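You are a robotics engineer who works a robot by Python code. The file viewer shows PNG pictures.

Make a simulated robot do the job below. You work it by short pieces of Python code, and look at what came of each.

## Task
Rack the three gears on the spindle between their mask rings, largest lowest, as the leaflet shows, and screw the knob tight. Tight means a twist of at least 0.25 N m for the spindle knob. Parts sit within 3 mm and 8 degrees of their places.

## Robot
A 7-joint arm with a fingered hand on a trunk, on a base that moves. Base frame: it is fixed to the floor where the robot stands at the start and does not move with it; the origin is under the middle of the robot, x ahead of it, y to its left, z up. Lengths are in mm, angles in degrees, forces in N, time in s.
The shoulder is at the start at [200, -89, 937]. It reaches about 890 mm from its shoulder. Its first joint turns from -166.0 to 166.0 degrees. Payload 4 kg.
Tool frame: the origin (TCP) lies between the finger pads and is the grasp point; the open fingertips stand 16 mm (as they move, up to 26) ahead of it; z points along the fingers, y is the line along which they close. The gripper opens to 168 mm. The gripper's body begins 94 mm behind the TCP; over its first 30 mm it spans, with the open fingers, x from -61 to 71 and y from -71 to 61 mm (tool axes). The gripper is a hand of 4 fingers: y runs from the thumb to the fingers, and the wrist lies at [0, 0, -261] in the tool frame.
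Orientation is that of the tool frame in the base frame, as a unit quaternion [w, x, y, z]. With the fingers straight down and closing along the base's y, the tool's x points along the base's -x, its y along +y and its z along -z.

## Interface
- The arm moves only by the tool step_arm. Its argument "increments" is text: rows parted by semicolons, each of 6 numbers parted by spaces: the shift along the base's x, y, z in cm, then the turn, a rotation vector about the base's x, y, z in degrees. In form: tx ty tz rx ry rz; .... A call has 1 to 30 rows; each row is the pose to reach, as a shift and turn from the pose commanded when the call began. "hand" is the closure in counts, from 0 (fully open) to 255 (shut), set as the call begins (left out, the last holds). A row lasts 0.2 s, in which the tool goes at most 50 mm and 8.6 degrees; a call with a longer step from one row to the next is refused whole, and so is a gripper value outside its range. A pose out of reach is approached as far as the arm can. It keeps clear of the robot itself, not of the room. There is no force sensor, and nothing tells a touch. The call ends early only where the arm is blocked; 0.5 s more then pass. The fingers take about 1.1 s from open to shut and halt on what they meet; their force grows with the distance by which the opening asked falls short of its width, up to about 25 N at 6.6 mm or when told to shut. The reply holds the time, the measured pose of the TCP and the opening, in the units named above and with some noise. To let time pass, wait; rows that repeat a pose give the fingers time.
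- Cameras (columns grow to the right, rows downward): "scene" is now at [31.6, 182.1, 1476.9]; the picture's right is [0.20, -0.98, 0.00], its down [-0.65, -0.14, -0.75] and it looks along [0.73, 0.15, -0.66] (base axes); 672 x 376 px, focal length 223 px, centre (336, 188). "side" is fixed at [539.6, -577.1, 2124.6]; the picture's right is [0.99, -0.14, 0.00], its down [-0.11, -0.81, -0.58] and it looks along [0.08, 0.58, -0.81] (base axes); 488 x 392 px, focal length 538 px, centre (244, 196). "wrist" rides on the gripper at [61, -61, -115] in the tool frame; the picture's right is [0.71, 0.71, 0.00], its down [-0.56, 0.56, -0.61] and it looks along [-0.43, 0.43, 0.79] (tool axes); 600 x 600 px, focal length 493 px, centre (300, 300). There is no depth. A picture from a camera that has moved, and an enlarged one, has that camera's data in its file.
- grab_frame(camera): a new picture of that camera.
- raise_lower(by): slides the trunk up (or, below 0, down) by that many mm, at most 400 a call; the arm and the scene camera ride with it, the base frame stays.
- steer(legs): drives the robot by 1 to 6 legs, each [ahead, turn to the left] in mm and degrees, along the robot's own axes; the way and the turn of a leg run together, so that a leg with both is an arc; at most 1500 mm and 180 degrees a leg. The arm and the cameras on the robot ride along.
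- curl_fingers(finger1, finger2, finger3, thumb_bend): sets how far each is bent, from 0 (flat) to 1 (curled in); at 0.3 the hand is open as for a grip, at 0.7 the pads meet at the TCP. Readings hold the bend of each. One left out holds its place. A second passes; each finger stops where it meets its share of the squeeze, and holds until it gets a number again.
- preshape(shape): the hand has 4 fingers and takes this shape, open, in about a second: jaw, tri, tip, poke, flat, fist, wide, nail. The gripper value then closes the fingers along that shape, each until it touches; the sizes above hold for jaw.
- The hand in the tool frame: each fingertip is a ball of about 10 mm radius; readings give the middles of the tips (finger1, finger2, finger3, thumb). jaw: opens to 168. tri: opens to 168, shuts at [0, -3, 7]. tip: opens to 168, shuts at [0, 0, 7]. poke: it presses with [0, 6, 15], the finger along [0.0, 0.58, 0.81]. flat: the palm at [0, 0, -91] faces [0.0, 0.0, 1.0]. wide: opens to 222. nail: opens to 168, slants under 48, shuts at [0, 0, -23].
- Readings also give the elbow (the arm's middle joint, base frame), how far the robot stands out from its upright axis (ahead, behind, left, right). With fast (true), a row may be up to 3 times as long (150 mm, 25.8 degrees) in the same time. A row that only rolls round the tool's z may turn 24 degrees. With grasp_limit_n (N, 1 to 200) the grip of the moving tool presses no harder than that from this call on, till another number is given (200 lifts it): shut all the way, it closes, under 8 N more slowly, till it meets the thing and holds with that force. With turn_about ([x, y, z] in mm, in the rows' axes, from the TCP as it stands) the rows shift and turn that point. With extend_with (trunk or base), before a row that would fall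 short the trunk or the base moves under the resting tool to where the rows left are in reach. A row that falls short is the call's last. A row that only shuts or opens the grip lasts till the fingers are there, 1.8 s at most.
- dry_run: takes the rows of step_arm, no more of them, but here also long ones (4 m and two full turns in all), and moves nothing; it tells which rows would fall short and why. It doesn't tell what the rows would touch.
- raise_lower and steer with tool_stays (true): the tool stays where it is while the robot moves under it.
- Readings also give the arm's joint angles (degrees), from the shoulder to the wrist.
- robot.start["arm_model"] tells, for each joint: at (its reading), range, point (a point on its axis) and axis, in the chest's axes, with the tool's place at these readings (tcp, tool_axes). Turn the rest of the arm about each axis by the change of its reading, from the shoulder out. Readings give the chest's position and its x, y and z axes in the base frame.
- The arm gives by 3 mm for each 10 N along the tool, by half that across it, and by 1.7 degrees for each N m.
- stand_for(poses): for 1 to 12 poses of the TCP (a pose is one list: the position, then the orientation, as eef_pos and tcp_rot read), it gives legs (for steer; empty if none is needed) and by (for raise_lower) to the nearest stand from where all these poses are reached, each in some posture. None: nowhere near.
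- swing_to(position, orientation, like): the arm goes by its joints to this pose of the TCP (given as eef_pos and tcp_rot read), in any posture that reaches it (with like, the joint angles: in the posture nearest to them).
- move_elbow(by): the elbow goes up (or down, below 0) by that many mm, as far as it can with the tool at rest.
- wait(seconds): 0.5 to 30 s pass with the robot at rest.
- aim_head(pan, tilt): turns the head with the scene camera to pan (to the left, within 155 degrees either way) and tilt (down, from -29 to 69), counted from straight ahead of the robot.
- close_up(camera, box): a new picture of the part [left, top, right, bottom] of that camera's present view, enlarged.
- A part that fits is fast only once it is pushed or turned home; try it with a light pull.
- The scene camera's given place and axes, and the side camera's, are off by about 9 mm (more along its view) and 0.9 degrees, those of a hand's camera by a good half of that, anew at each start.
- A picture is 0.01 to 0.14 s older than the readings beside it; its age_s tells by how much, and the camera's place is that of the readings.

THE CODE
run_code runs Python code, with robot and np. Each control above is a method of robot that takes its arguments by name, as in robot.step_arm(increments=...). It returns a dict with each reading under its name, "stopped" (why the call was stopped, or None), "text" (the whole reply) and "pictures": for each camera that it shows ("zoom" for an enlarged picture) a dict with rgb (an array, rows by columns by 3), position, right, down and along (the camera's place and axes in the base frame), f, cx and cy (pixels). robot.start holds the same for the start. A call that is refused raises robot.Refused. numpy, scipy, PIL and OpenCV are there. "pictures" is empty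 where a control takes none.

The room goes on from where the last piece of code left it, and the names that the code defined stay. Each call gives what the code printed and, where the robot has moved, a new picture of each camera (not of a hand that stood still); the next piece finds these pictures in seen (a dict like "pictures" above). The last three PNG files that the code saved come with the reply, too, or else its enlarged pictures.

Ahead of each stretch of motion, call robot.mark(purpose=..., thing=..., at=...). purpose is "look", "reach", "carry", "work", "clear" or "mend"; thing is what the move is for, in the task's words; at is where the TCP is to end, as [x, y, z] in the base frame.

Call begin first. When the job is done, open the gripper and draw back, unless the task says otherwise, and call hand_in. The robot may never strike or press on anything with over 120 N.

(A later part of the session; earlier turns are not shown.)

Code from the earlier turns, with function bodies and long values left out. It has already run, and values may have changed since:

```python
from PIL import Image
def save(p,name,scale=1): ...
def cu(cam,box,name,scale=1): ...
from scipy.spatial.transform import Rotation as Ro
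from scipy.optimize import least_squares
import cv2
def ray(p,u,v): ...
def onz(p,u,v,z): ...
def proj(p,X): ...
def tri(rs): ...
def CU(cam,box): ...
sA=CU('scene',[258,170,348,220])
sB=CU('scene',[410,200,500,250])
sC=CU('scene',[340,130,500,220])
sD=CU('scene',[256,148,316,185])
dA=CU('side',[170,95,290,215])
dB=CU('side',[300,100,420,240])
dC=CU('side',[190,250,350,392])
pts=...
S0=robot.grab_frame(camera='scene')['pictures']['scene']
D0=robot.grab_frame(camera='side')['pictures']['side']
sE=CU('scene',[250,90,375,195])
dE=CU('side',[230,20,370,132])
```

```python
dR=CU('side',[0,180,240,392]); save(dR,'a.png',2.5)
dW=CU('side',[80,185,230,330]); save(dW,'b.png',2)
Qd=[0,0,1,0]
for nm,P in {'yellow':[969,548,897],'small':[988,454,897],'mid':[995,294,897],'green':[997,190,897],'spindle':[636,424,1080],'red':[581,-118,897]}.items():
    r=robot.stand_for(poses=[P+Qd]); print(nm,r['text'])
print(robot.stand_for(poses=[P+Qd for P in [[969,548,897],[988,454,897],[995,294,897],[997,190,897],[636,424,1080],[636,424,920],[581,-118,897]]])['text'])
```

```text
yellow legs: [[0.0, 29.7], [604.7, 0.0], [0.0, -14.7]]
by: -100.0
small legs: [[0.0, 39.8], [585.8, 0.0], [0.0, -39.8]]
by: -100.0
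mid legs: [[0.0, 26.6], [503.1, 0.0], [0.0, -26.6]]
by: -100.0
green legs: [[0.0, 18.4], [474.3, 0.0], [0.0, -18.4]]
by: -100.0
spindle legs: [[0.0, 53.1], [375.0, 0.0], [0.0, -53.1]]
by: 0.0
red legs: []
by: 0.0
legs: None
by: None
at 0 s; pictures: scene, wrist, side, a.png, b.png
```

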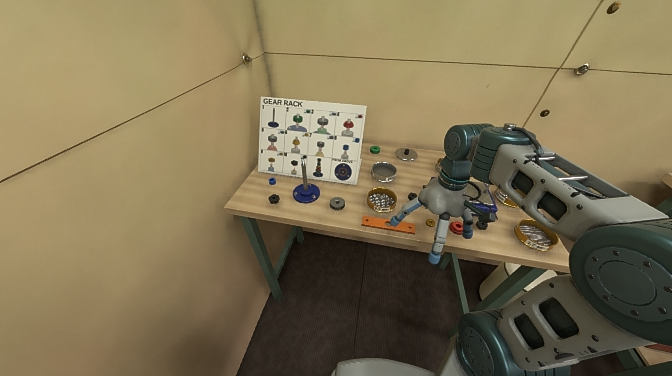

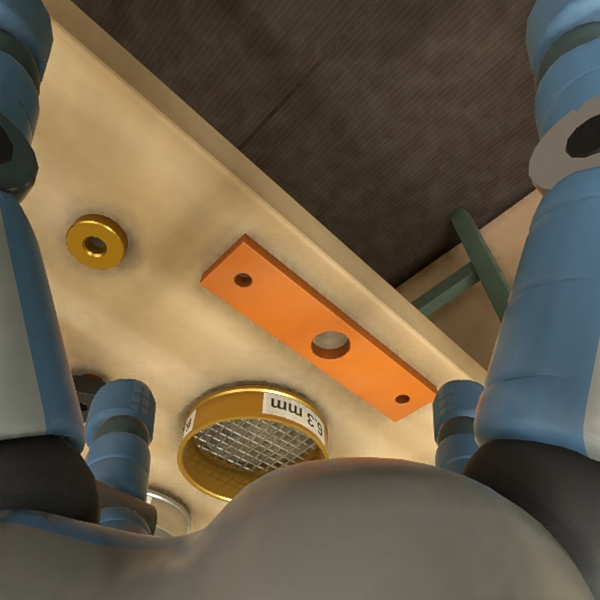

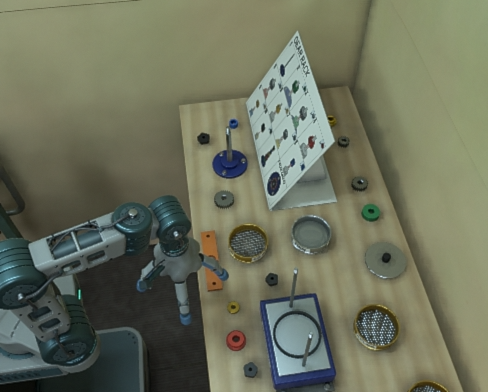

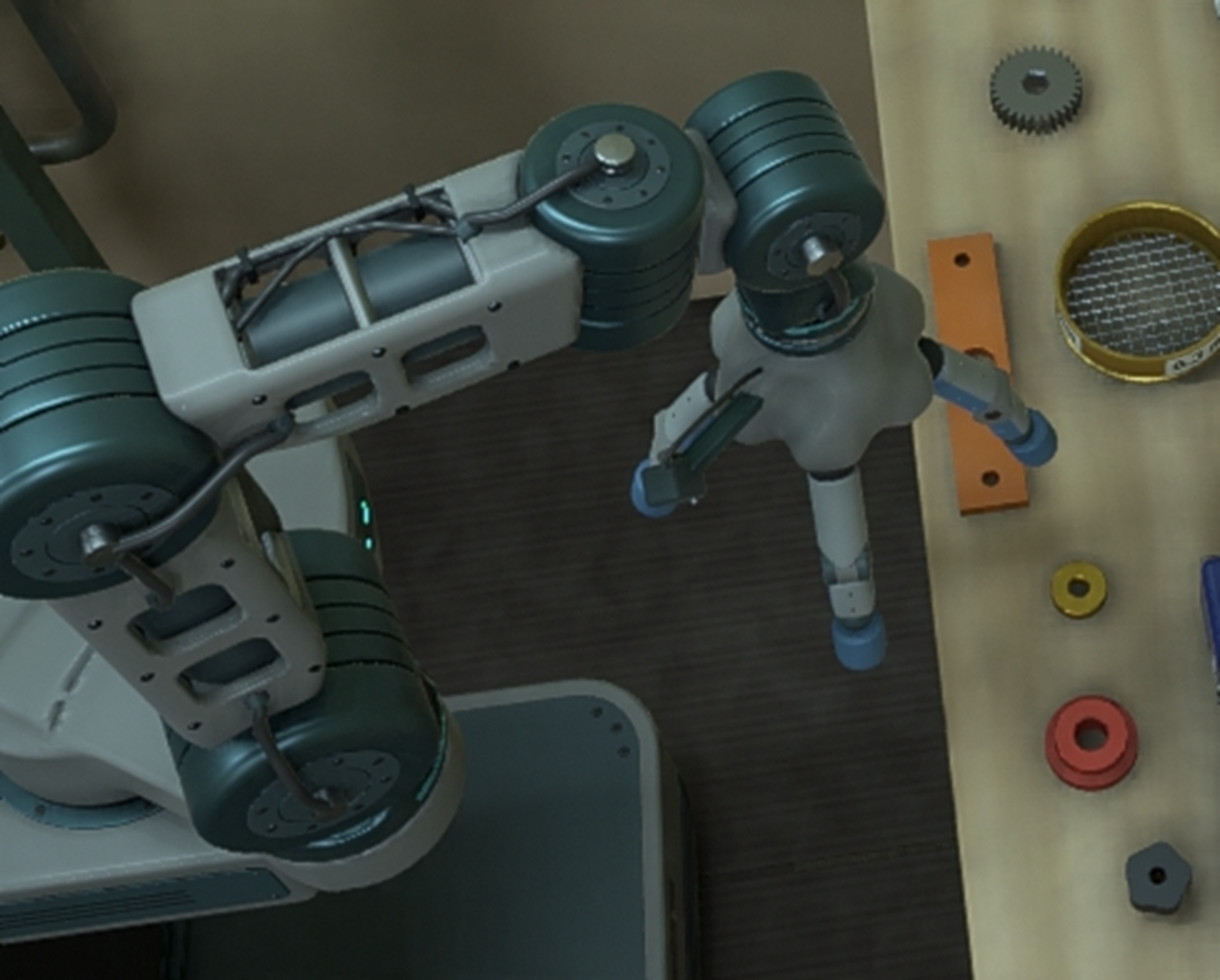

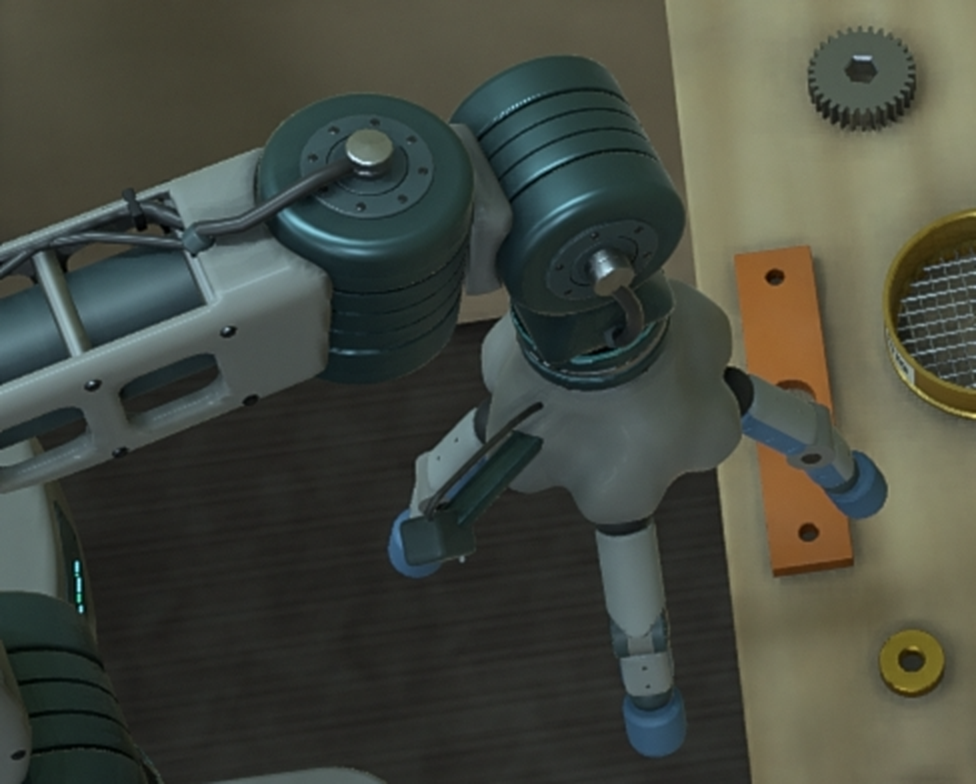

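```python
AM=robot.start['arm_model']
q0=np.array(AM['at']);PT=np.array(AM['point']);AX=np.array(AM['axis']);AX/=np.linalg.norm(AX,axis=1)[:,None]
RNG=np.array(AM['range']);TCP0=np.array(AM['tcp']);TR0=np.array(AM['tool_axes']).T
def fk(q,base=(0,0,0),cz=1017.4):
    R=Ro.from_euler('z',base[2],degrees=True).as_matrix();t=np.array([base[0],base[1],cz],float)
    P=[];A=[]
    for i in range(7):
        P.append(R@PT[i]+t);A.append(R@AX[i])
        Ri=Ro.from_rotvec(AX[i]*np.radians(q[i]-q0[i])).as_matrix()
        t=t+R@(PT[i]-Ri@PT[i]);R=R@Ri
    return np.array(P),np.array(A),R@TCP0+t,R@TR0
P,A,T,R=fk(q0)
def overlay(p,pts,name,scale=2,col=(255,0,0),lines=[]):
    im=cv2.resize(np.asarray(p['rgb']).astype(np.uint8),None,fx=scale,fy=scale,interpolation=cv2.INTER_CUBIC)
    for X in pts:
        u=proj(p,X)*scale; cv2.circle(im,(int(u[0]),int(u[1])),2,col,-1)
    for L in lines:
        u=(proj(p,L)*scale*16).astype(np.int32); cv2.polylines(im,[u],False,col,1,cv2.LINE_AA,4)
    Image.fromarray(im).save(name)
def circ(c,r,ax=(0,0,1),n=60):
    ax=np.array(ax,float);a=np.cross(ax,[0.3,0.5,0.81]);a/=np.linalg.norm(a);b=np.cross(ax,a)
    t=np.linspace(0,2*np.pi,n)[:,None];return np.array(c)+r*(np.cos(t)*a+np.sin(t)*b)
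L=[P,circ(P[0],80),circ(P[0]-[0,0,50],80),circ(P[1],65),circ(P[2]-A[2]*70,55,A[2]),circ(P[3]-A[3]*65,52,A[3]),circ(P[4]-A[4]*48,35,A[4]),circ(P[4]+A[4]*48,35,A[4]),circ(P[5]-A[5]*45,33,A[5])]
overlay(dR,list(P)+[T],'a.png',2.5,lines=L)
for z in (760,810,858): print(z,onz(dR,300/2.5,880/2.5,z),onz(dR,340/2.5,420/2.5,z))
for z in (200,300,400): print(z,onz(dR,660/2.5,700/2.5,z))
```

```text
760 [150.26 -86.4  760.  ] [159.32 196.36 760.  ]
810 [ 164.53 -104.38  810.  ] [173.26 168.02 810.  ]
858 [ 178.22 -121.64  858.  ] [186.63 140.82 858.  ]
200 [269.86 222.29 200.  ]
300 [283.88 180.75 300.  ]
400 [297.89 139.22 400.  ]
at 0 s; pictures: a.png
```

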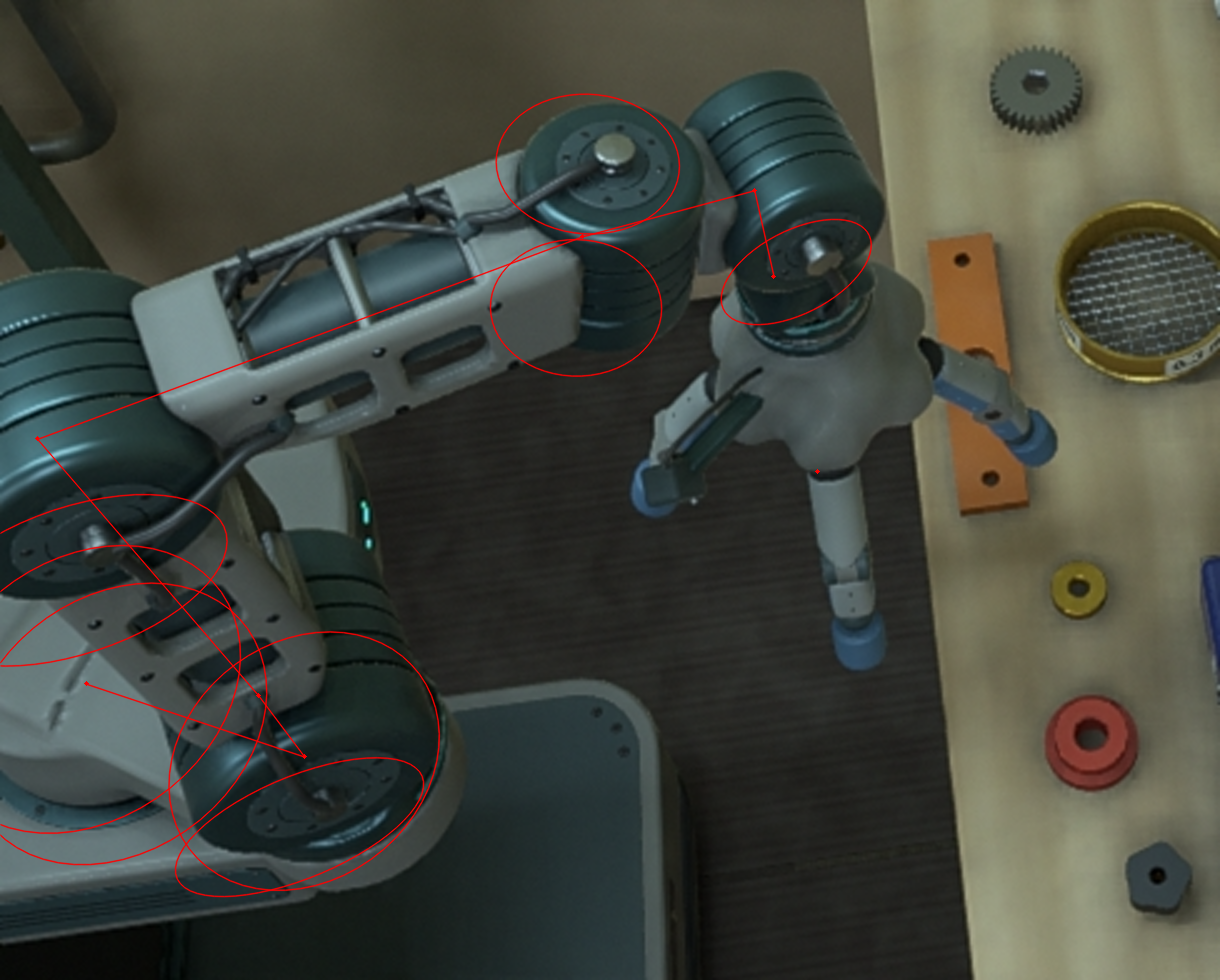

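```python
sF=CU('scene',[215,200,475,376]); save(sF,'a.png',2)
for nm,(u,v) in {'wall1':(472,748),'wall2':(540,590),'legFL':(555,599),'legBL':(600,486),'legBR?':(885,538)}.items(): print(nm,onz(S0,u/2,v/2,0))
sG=CU('scene',[400,220,660,376]); save(sG,'b.png',2)
r=robot.dry_run(increments='10 10 10 0 0 0; 15 20 10 0 0 0'); print(r['text']); print(r.keys())
```

```text
wall1 [147.73 731.57   0.  ]
wall2 [554.7  727.67   0.  ]
legFL [538.21 668.98   0.  ]
legBL [973.69 665.51   0.  ]
legBR? [ 972.03 -392.33   -0.  ]
every row is in reach
fingertips at the last pose, as now bent (base frame): [[519.0, 204.0, 1081.0], [612.0, 297.0, 1081.0], [705.0, 204.0, 1081.0], [612.0, 111.0, 1081.0]]
dict_keys(['stopped', 'text', 'every row is in reach', 'fingertips at the last pose, as now bent (base frame)', 'pictures'])
at 0 s; pictures: scene, wrist, side, a.png, b.png
```

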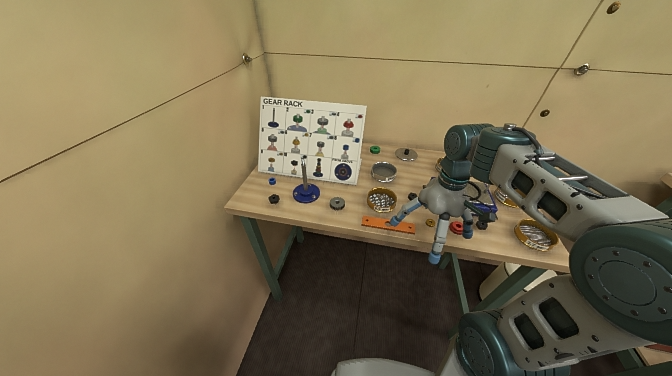

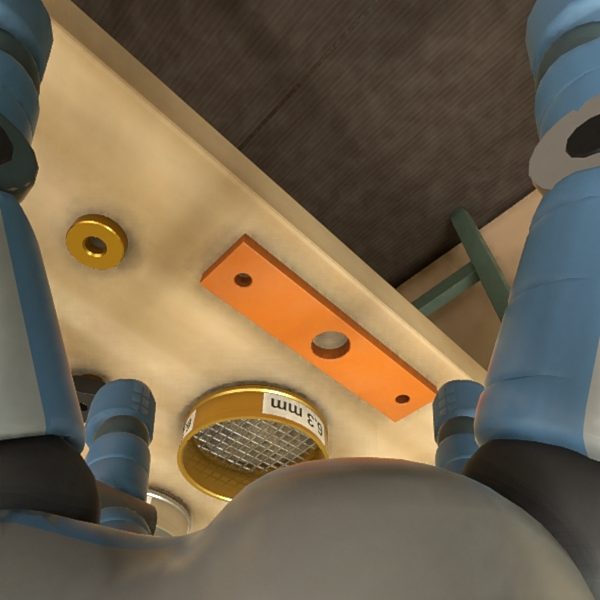

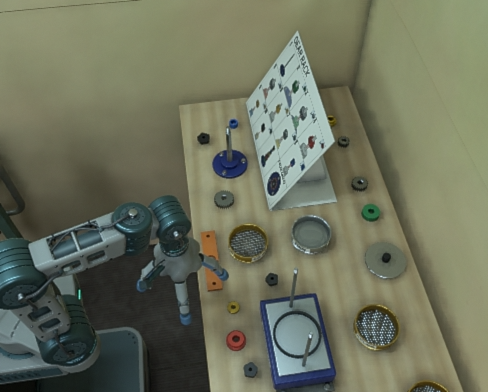

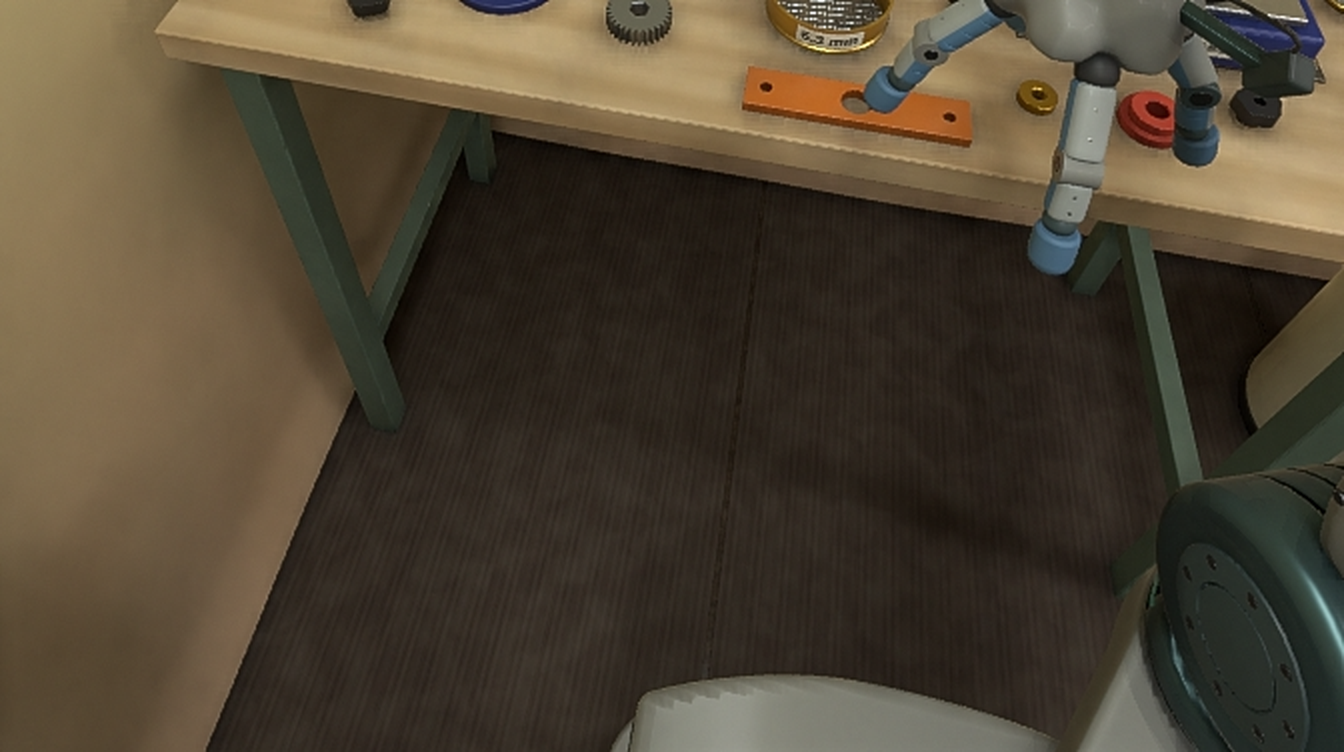

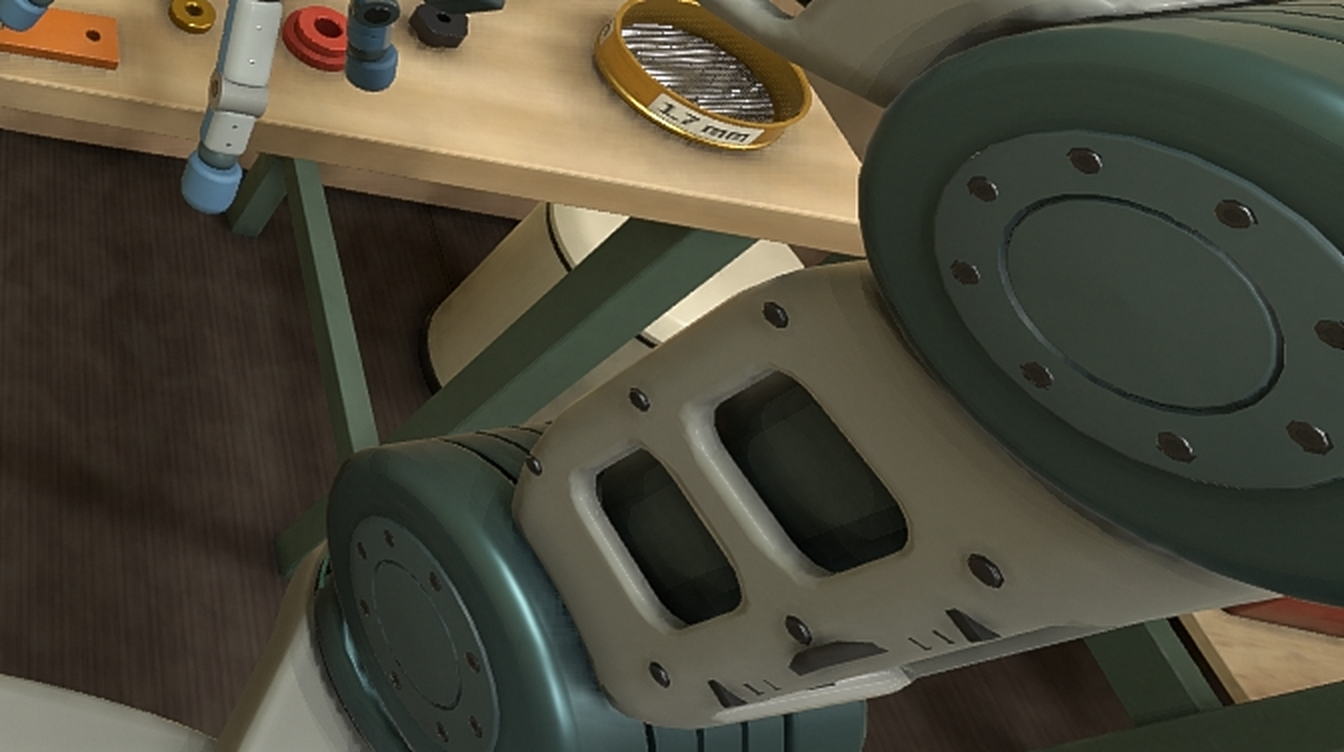

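```python
W0=robot.grab_frame(camera='wrist')['pictures']['wrist']
save(W0,'a.png',2)
sH=CU('scene',[350,195,470,265]); save(sH,'b.png',2)
sI=CU('scene',[430,110,550,190]); save(sI,'c.png',2)
```

```text
at 0 s; pictures: a.png, b.png, c.png
```

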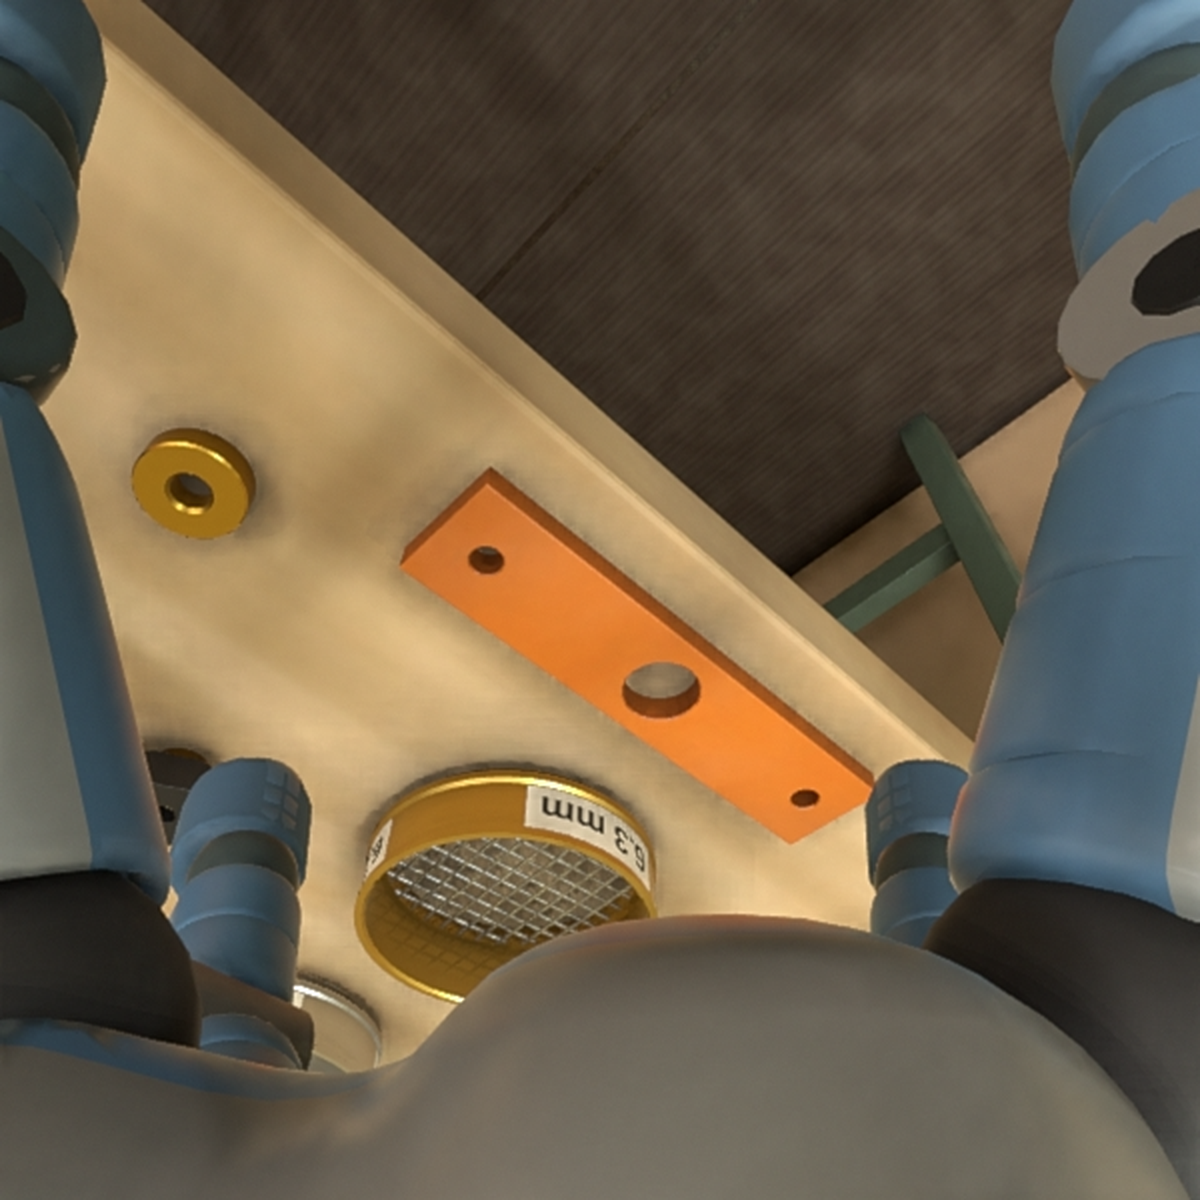

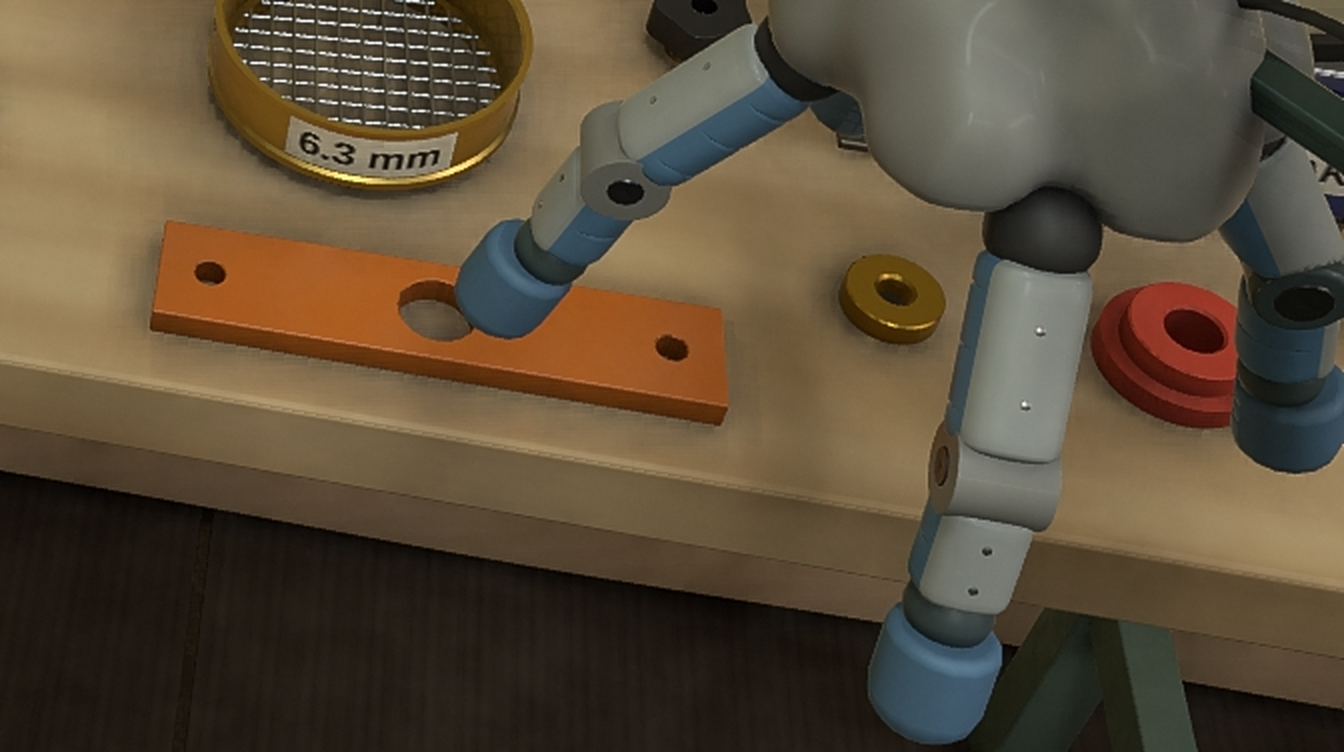

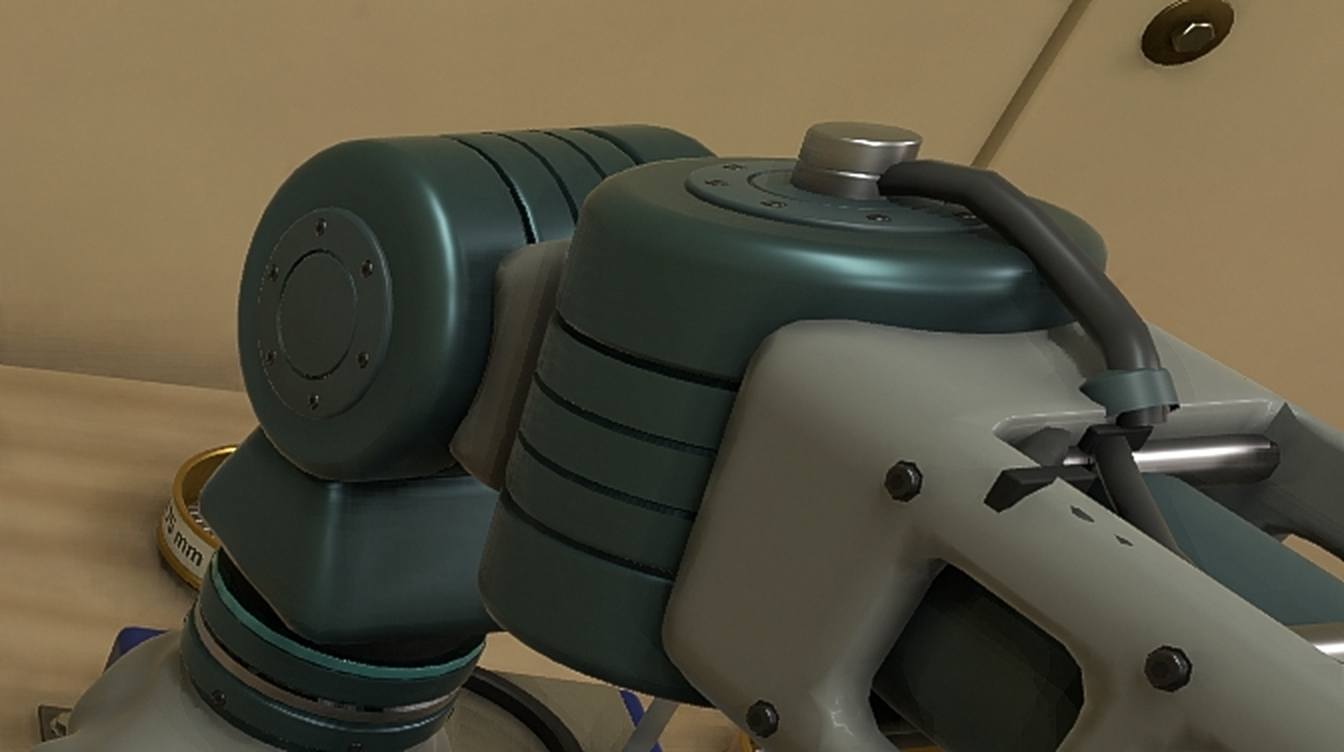

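```python
CAL={'scene':np.zeros(6),'side':np.zeros(6),'wrist':np.zeros(6)}
def camname(p):
    pos=np.array(p['position'])
    if pos[2]>2000: return 'side'
    return 'wrist' if np.asarray(p['rgb']).shape[1]==600 else 'scene'
def fix(p,c=None):
    if c is None: c=CAL[camname(p)]
    M=np.array([p['right'],p['down'],p['along']],float).T
    U,_,Vt=np.linalg.svd(M);M=U@Vt
    M2=M@Ro.from_rotvec(np.radians(c[3:6])).as_matrix()
    q=dict(p);q['position']=np.array(p['position'])+M@c[:3];q['right'],q['down'],q['along']=M2.T
    return q
OBS=[]  # (name,pic,u,v,sigma_px)
def ob(n,p,u,v,s=2,sig=1.0): OBS.append((n,p,u/s,v/s,sig))
for k,v in pts.items():
    for p,u,w in v: ob(k,p,u,w)
ob('washer',W0,189,491);ob('washer',sH,894,290)
ob('h1',W0,486,560);ob('h1',sH,672,348);ob('h1',dW,808,532)
ob('h2',W0,805,798);ob('h2',sH,210,273);ob('h2',dW,774,276)
ob('c1',W0,401,565);ob('c1',sH,721,309);ob('c1',dW,853,558)
ob('c2',W0,791,844);ob('c2',sH,166,221);ob('c2',dW,808,246)
ob('c3',W0,489,483);ob('c3',sH,727,407);ob('c3',dW,774,568)
ob('TR',sE,529,57,1);ob('TR',dB,346,231);ob('TL',sE,151,23,1);ob('TL',dE,471,76);ob('BL',sE,141,292,1);ob('BL',dE,112,580)
ob('legFL',W0,917,420,sig=2);ob('legFL',sF,392,432,sig=2)
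ob('cap5',sI,863,134);ob('cap5',dW,370,147);ob('cap6a',sI,318,314);ob('cap6b',dW,613,277);ob('cap4',dR,96,546,2.5,2)
ob('cap4a',sG,1143,303,sig=3);ob('cap3a',sG,415,648,sig=3);ob('cap3',dR,331,803,2.5,2)
ch=np.array(robot.start['chest position']);P,A,T,R=fk(q0,(ch[0],ch[1],0),ch[2]); P+=np.array(robot.start['eef_pos'])-T
CON=[] # (name,point,axis,sigma)
for n,i in {'cap5':4,'cap6a':5,'cap6b':5,'cap4':3,'cap4a':3,'cap3':2,'cap3a':2}.items(): CON.append((n,P[i].copy(),A[i].copy(),1.0))
ZC={'legFL':(0,3)}
SAMEZ=[['h1','h2','c1','c2','c3'],['boltL','boltB','boltF'],['TR','TL'],['BL','boardcorner']]
LM={}
def BA(verbose=True):
    names=sorted({o[0] for o in OBS}); cams=['scene','side','wrist']
    x0=[CAL[c] for c in cams]
    for n in names:
        if n in LM: x0.append(LM[n]);continue
        rs=[ray(fix(o[1]),o[2],o[3]) for o in OBS if o[0]==n]+[(c[1],c[2]) for c in CON if c[0]==n]
        x0.append(tri(rs)[0])
    x0=np.concatenate(x0)
    sg={'scene':[6,6,9,.55,.55,.55],'side':[6,6,9,.55,.55,.55],'wrist':[3,3,5,.3,.3,.3]}
    def f(x,ret=False):
        C={c:x[6*i:6*i+6] for i,c in enumerate(cams)};X={n:x[18+3*i:21+3*i] for i,n in enumerate(names)}
        r=[];cache={}
        for n,p,u,v,s in OBS:
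            if id(p) not in cache: cache[id(p)]=fix(p,C[camname(p)])
            r+=list((proj(cache[id(p)],X[n])-[u,v])/s)
        if ret: return C,X,np.array(r).reshape(-1,2)
        for n,P_,A_,s in CON: r+=list(np.cross(X[n]-P_,A_)/s)
        for n,(z,s) in ZC.items(): r.append((X[n][2]-z)/s)
        for g in SAMEZ:
            zz=np.array([X[n][2] for n in g]); r+=list((zz-zz.mean())/0.3)
        for c in cams: r+=list(C[c]/sg[c])
        return np.array(r)
    s=least_squares(f,x0,loss='soft_l1',f_scale=2)
    C,X,res=f(s.x,True); CAL.update(C); LM.update(X)
    cov=np.linalg.inv(s.jac.T@s.jac); sd=np.sqrt(np.diag(cov))
    if verbose:
        for i,c in enumerate(cams): print(c,CAL[c],sd[6*i:6*i+6])
        for i,n in enumerate(names): print(n,LM[n],sd[18+3*i:21+3*i],np.array([np.linalg.norm(res[j]) for j,o in enumerate(OBS) if o[0]==n]))
BA()
for k,(u,v,z) in {'yellow':(324,104,897),'small':(398,226,897),'mid':(489,460,897),'green':(549,621,897),'stand corner':(360,570,880),'tableedge':(455,0,878)}.items(): print(k,onz(fix(dB),u/2,v/2,z))
```

```text
scene [ 3.88  3.26 10.97 -0.3   0.23 -0.58] [2.57 2.09 1.94 0.21 0.26 0.2 ]
side [-6.98  2.32  3.06 -0.19 -0.19  0.55] [4.15 3.06 4.57 0.15 0.24 0.26]
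wrist [ 0.08  2.31 -6.24  0.02  0.05 -0.05] [1.83 1.66 2.28 0.24 0.24 0.24]
BL [706.48 652.53 885.89] [4.25 4.73 3.28] [0.66 0.47]
TL [ 856.18  654.13 1145.64] [4.43 4.45 2.44] [0.66 0.58]
TR [ 860.59  235.75 1145.53] [3.14 2.77 2.41] [0.6  0.29]
big [591.01 285.73 896.65] [2.67 2.44 2.89] [0.19 0.34]
blue [654.89 564.46 898.26] [3.82 4.06 3.36] [0.16 0.29]
boardcorner [711.64 233.97 885.97] [3.05 2.67 3.26] [0.73 0.78]
boltB [663.77 412.85 895.9 ] [3.29 3.16 2.98] [0.5  0.85]
boltF [603.93 377.84 895.91] [2.95 2.87 2.98] [0.32 0.49]
boltL [603.49 446.97 895.87] [3.15 3.23 2.98] [0.23 0.54]
c1 [553.81  17.55 890.15] [2.07 1.69 2.57] [0.43 0.38 0.48]
c2 [552.48 188.7  890.17] [2.25 2.06 2.57] [0.05 0.3  0.41]
c3 [516.72  17.49 890.1 ] [1.94 1.63 2.57] [0.16 0.55 0.62]
cap3 [ 220.65 -146.43 1017.25] [1.48 3.09 1.  ] [0.78]
cap3a [ 179.62  -34.24 1017.21] [1.49 2.88 1.  ] [1.17]
cap4 [ 208.85 -139.55 1281.97] [1.36 2.74 1.  ] [0.68]
cap4a [ 176.8   -48.18 1281.92] [1.54 2.91 0.99] [0.06]
cap5 [ 405.45  -15.97 1315.47] [0.78 0.93 1.21] [0.04 0.28]
cap6a [ 450.51   37.97 1249.2 ] [1.24 1.35 0.94] [0.]
cap6b [ 477.67  -37.36 1249.24] [0.98 1.67 1.  ] [0.22]
green [981.02 181.7  899.3 ] [4.24 3.48 3.8 ] [0.13 0.11]
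h1 [535.38  32.93 890.2 ] [2.01 1.67 2.57] [0.48 0.15 0.66]
h2 [534.12 172.96 890.2 ] [2.16 1.99 2.57] [0.16 0.34 0.63]
knob [557.49 513.42 901.62] [3.33 3.61 3.23] [0.18 0.34]
knob2 [679.62  20.   901.62] [2.57 2.08 2.95] [0.16 0.17]
knob3 [ 592.03 -196.46  901.58] [2.36 1.89 2.77] [0.1 0.2]
legFL [529.24 632.8   -0.05] [6.14 6.21 2.98] [0.47 0.55]
red [ 569.36 -120.09  898.34] [2.2  1.74 2.69] [0.04 0.09]
tip [ 623.21  412.69 1043.24] [2.9  2.75 2.23] [0.06 0.14]
washer [574.53 -36.02 889.21] [2.19 1.7  2.71] [0.38 0.49 0.14 0.36]
yellow [954.51 534.64 897.  ]
small [972.65 441.63 897.  ]
mid [979.06 282.38 897.  ]
green [981.81 183.01 897.  ]
stand corner [903.38 237.28 880.  ]
tableedge [1054.89  620.39  878.  ]
at 0 s; pictures: none, as the robot has not moved
```

```python
def zoom_at(cam,base,X,k=6):
    u=proj(fix(base),X);h,w=np.asarray(base['rgb']).shape[:2];a,b=w/k/2,h/k/2
    l=min(max(u[0]-a,0),w-2*a);t=min(max(u[1]-b,0),h-2*b)
    return CU(cam,[float(l),float(t),float(l+2*a),float(t+2*b)])
def rect(p,c,half=40,res=5,grid=True,gain=1.0):
    # top view on plane z=c[2]; up=+x, left=+y
    n=int(2*half*res);g=(np.arange(n)+.5)/res-half
    X=np.stack([c[0]-g[:,None]+0*g[None,:],c[1]-g[None,:]+0*g[:,None],np.full((n,n),c[2])],-1)
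    u=proj(fix(p),X.reshape(-1,3)).reshape(n,n,2).astype(np.float32)-.5
    im=cv2.remap(np.asarray(p['rgb']).astype(np.uint8),u[...,0],u[...,1],cv2.INTER_CUBIC)
    im=np.clip(255*(im/255.)**(1/gain),0,255).astype(np.uint8)
    if grid:
        for k in range(-int(half//10),int(half//10)+1):
            for j in range(-int(half//10),int(half//10)+1):
                cv2.circle(im,(int(n/2+k*10*res),int(n/2+j*10*res)),1,(255,0,255) if (k or j) else (255,0,0),-1)
    return im
def tile(ims,name,cols=3):
    while len(ims)%cols: ims=ims+[np.zeros_like(ims[0])]
    Image.fromarray(np.vstack([np.hstack(ims[i:i+cols]) for i in range(0,len(ims),cols)])).save(name)
PP={k:LM[k].copy() for k in ['green','big','red','blue','washer','knob','knob2','knob3']}
PP.update(yellow=np.array([954.5,534.6,898]),small=np.array([972.6,441.6,897]),mid=np.array([979,282.4,897]))
PP['hub']=np.array([623.5,412.6,901])
DZ={k:zoom_at('side',D0,v) for k,v in PP.items()}
SZ={k:zoom_at('scene',S0,v,8) for k,v in PP.items() if k not in('yellow','small','mid')}
tile([rect(DZ[k],PP[k],gain=1.4) for k in ['green','big','red','mid','yellow','small']],'a.png')
tile([rect(DZ[k],PP[k],gain=1.4) for k in ['blue','washer','hub','knob','knob2','knob3']],'b.png')
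tile([rect(SZ[k],PP[k],gain=1.4) for k in ['green','big','hub','knob','knob2','knob3']],'c.png')
```

```text
at 0 s; pictures: a.png, b.png, c.png
```

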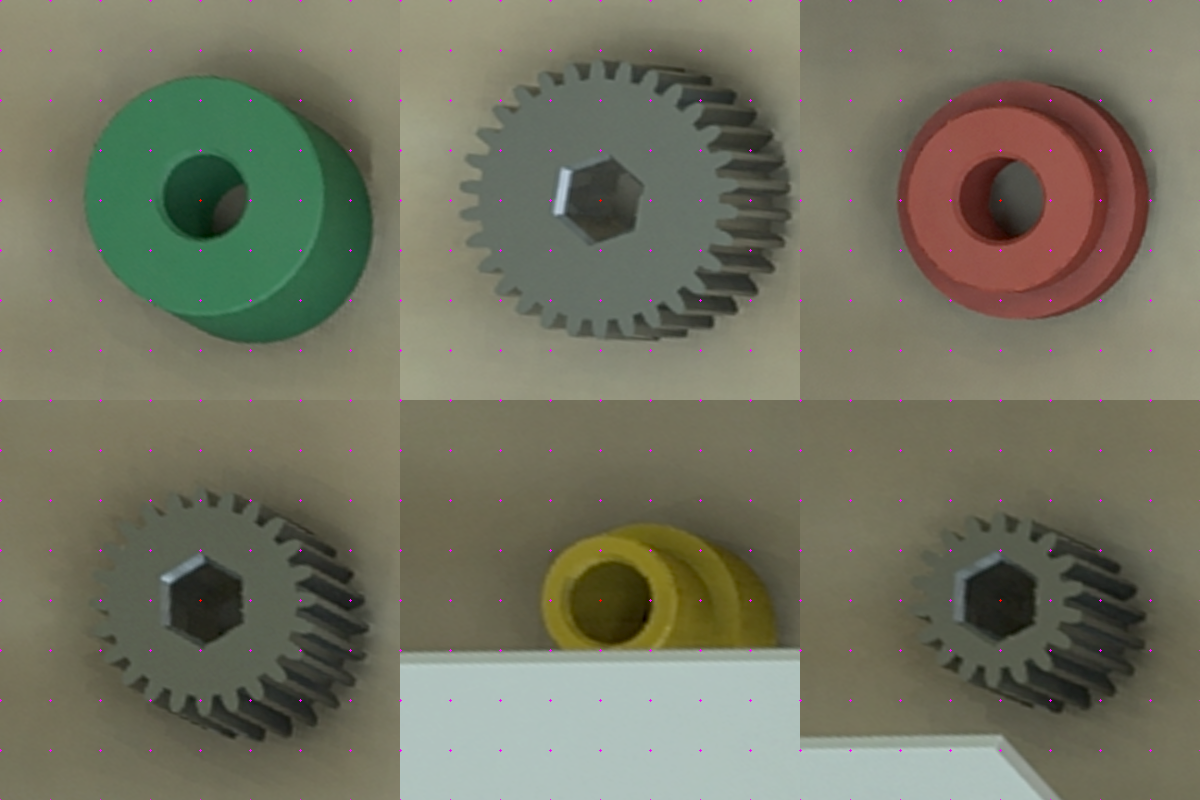

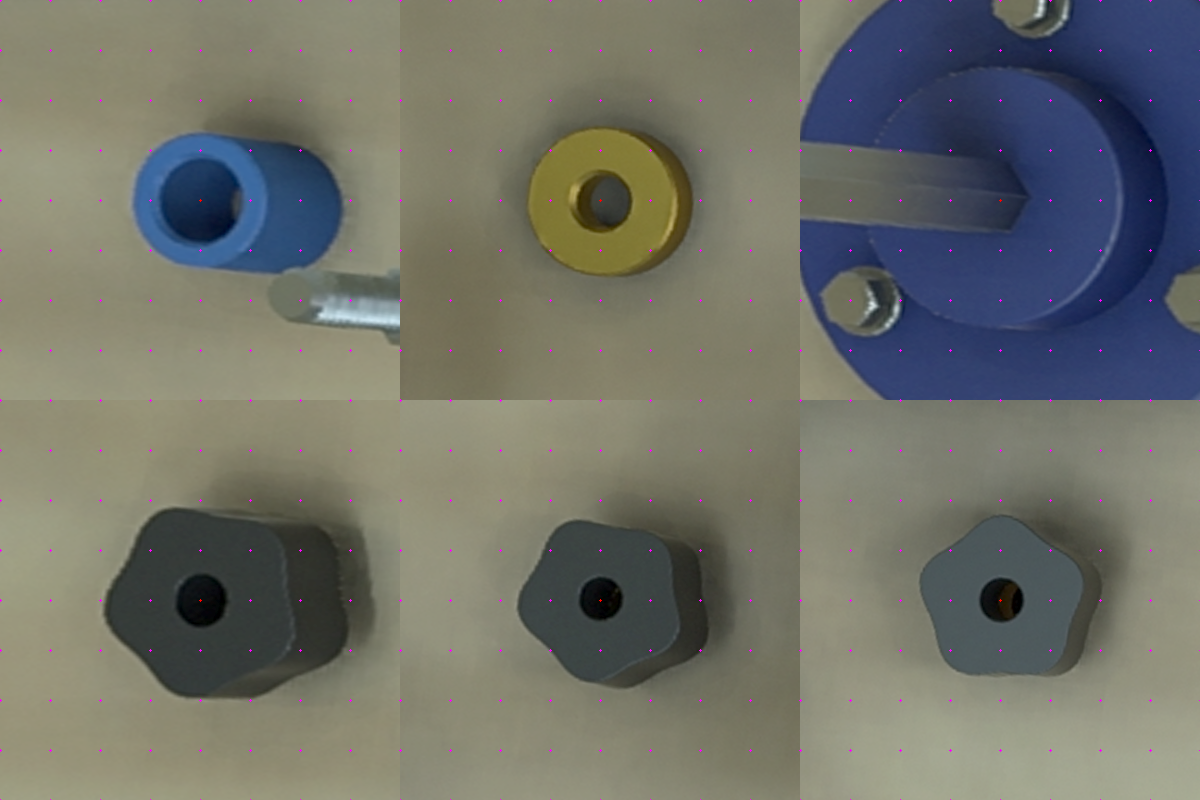

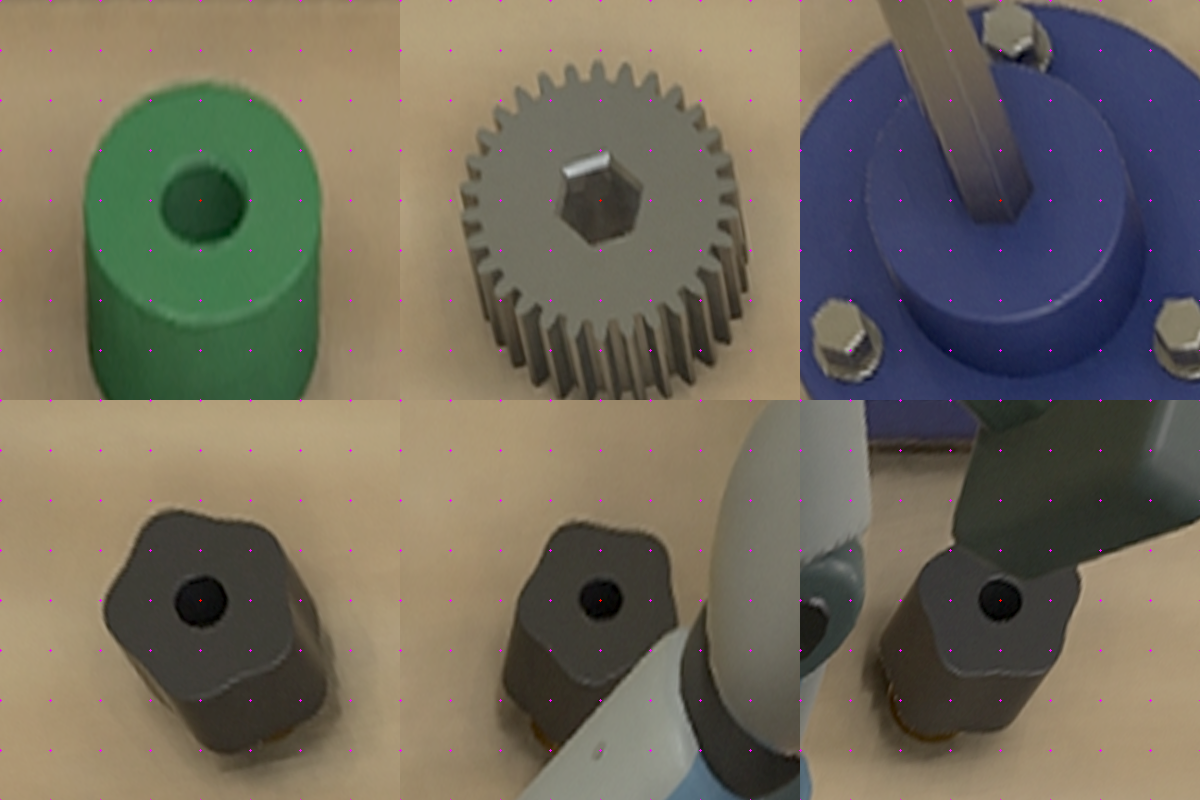

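```python
def cyl(c,ax,r,h): return [circ(c+ax*h,r,ax),circ(c-ax*h,r,ax)]
def boxl(a,b,side,w,h):
    d=(b-a)/np.linalg.norm(b-a);u=np.cross(side,d)
    L=[np.array([a+side*w*i+u*h*j,b+side*w*i+u*h*j]) for i in(-1,1) for j in(-1,1)];return L
L=cyl(P[5],A[5],31,36)+cyl(P[4],A[4],34,38)+cyl(P[3],A[3],46,46)+cyl(P[2],A[2],54,58)+boxl(P[3],P[4],A[3],31,31)+boxl(P[2],P[3],A[3],38,40)+[circ(P[1],66),circ(P[1]-[0,0,60],66),circ(P[0],75)]
sh=np.array([[-100,-130,0],[170,-130,0],[170,130,0],[-100,130,0]])+[0,0,P[0][2]-3];L+=[sh,sh-[0,0,80]]
def ov(p,L,name,s=2,pts=[]): overlay(fix(p),pts,name,s,lines=L)
ov(dR,L,'a.png',2.5); ov(sI,L,'b.png',2); ov(S0,L,'c.png',2)
```

```text
at 0 s; pictures: a.png, b.png, c.png
```

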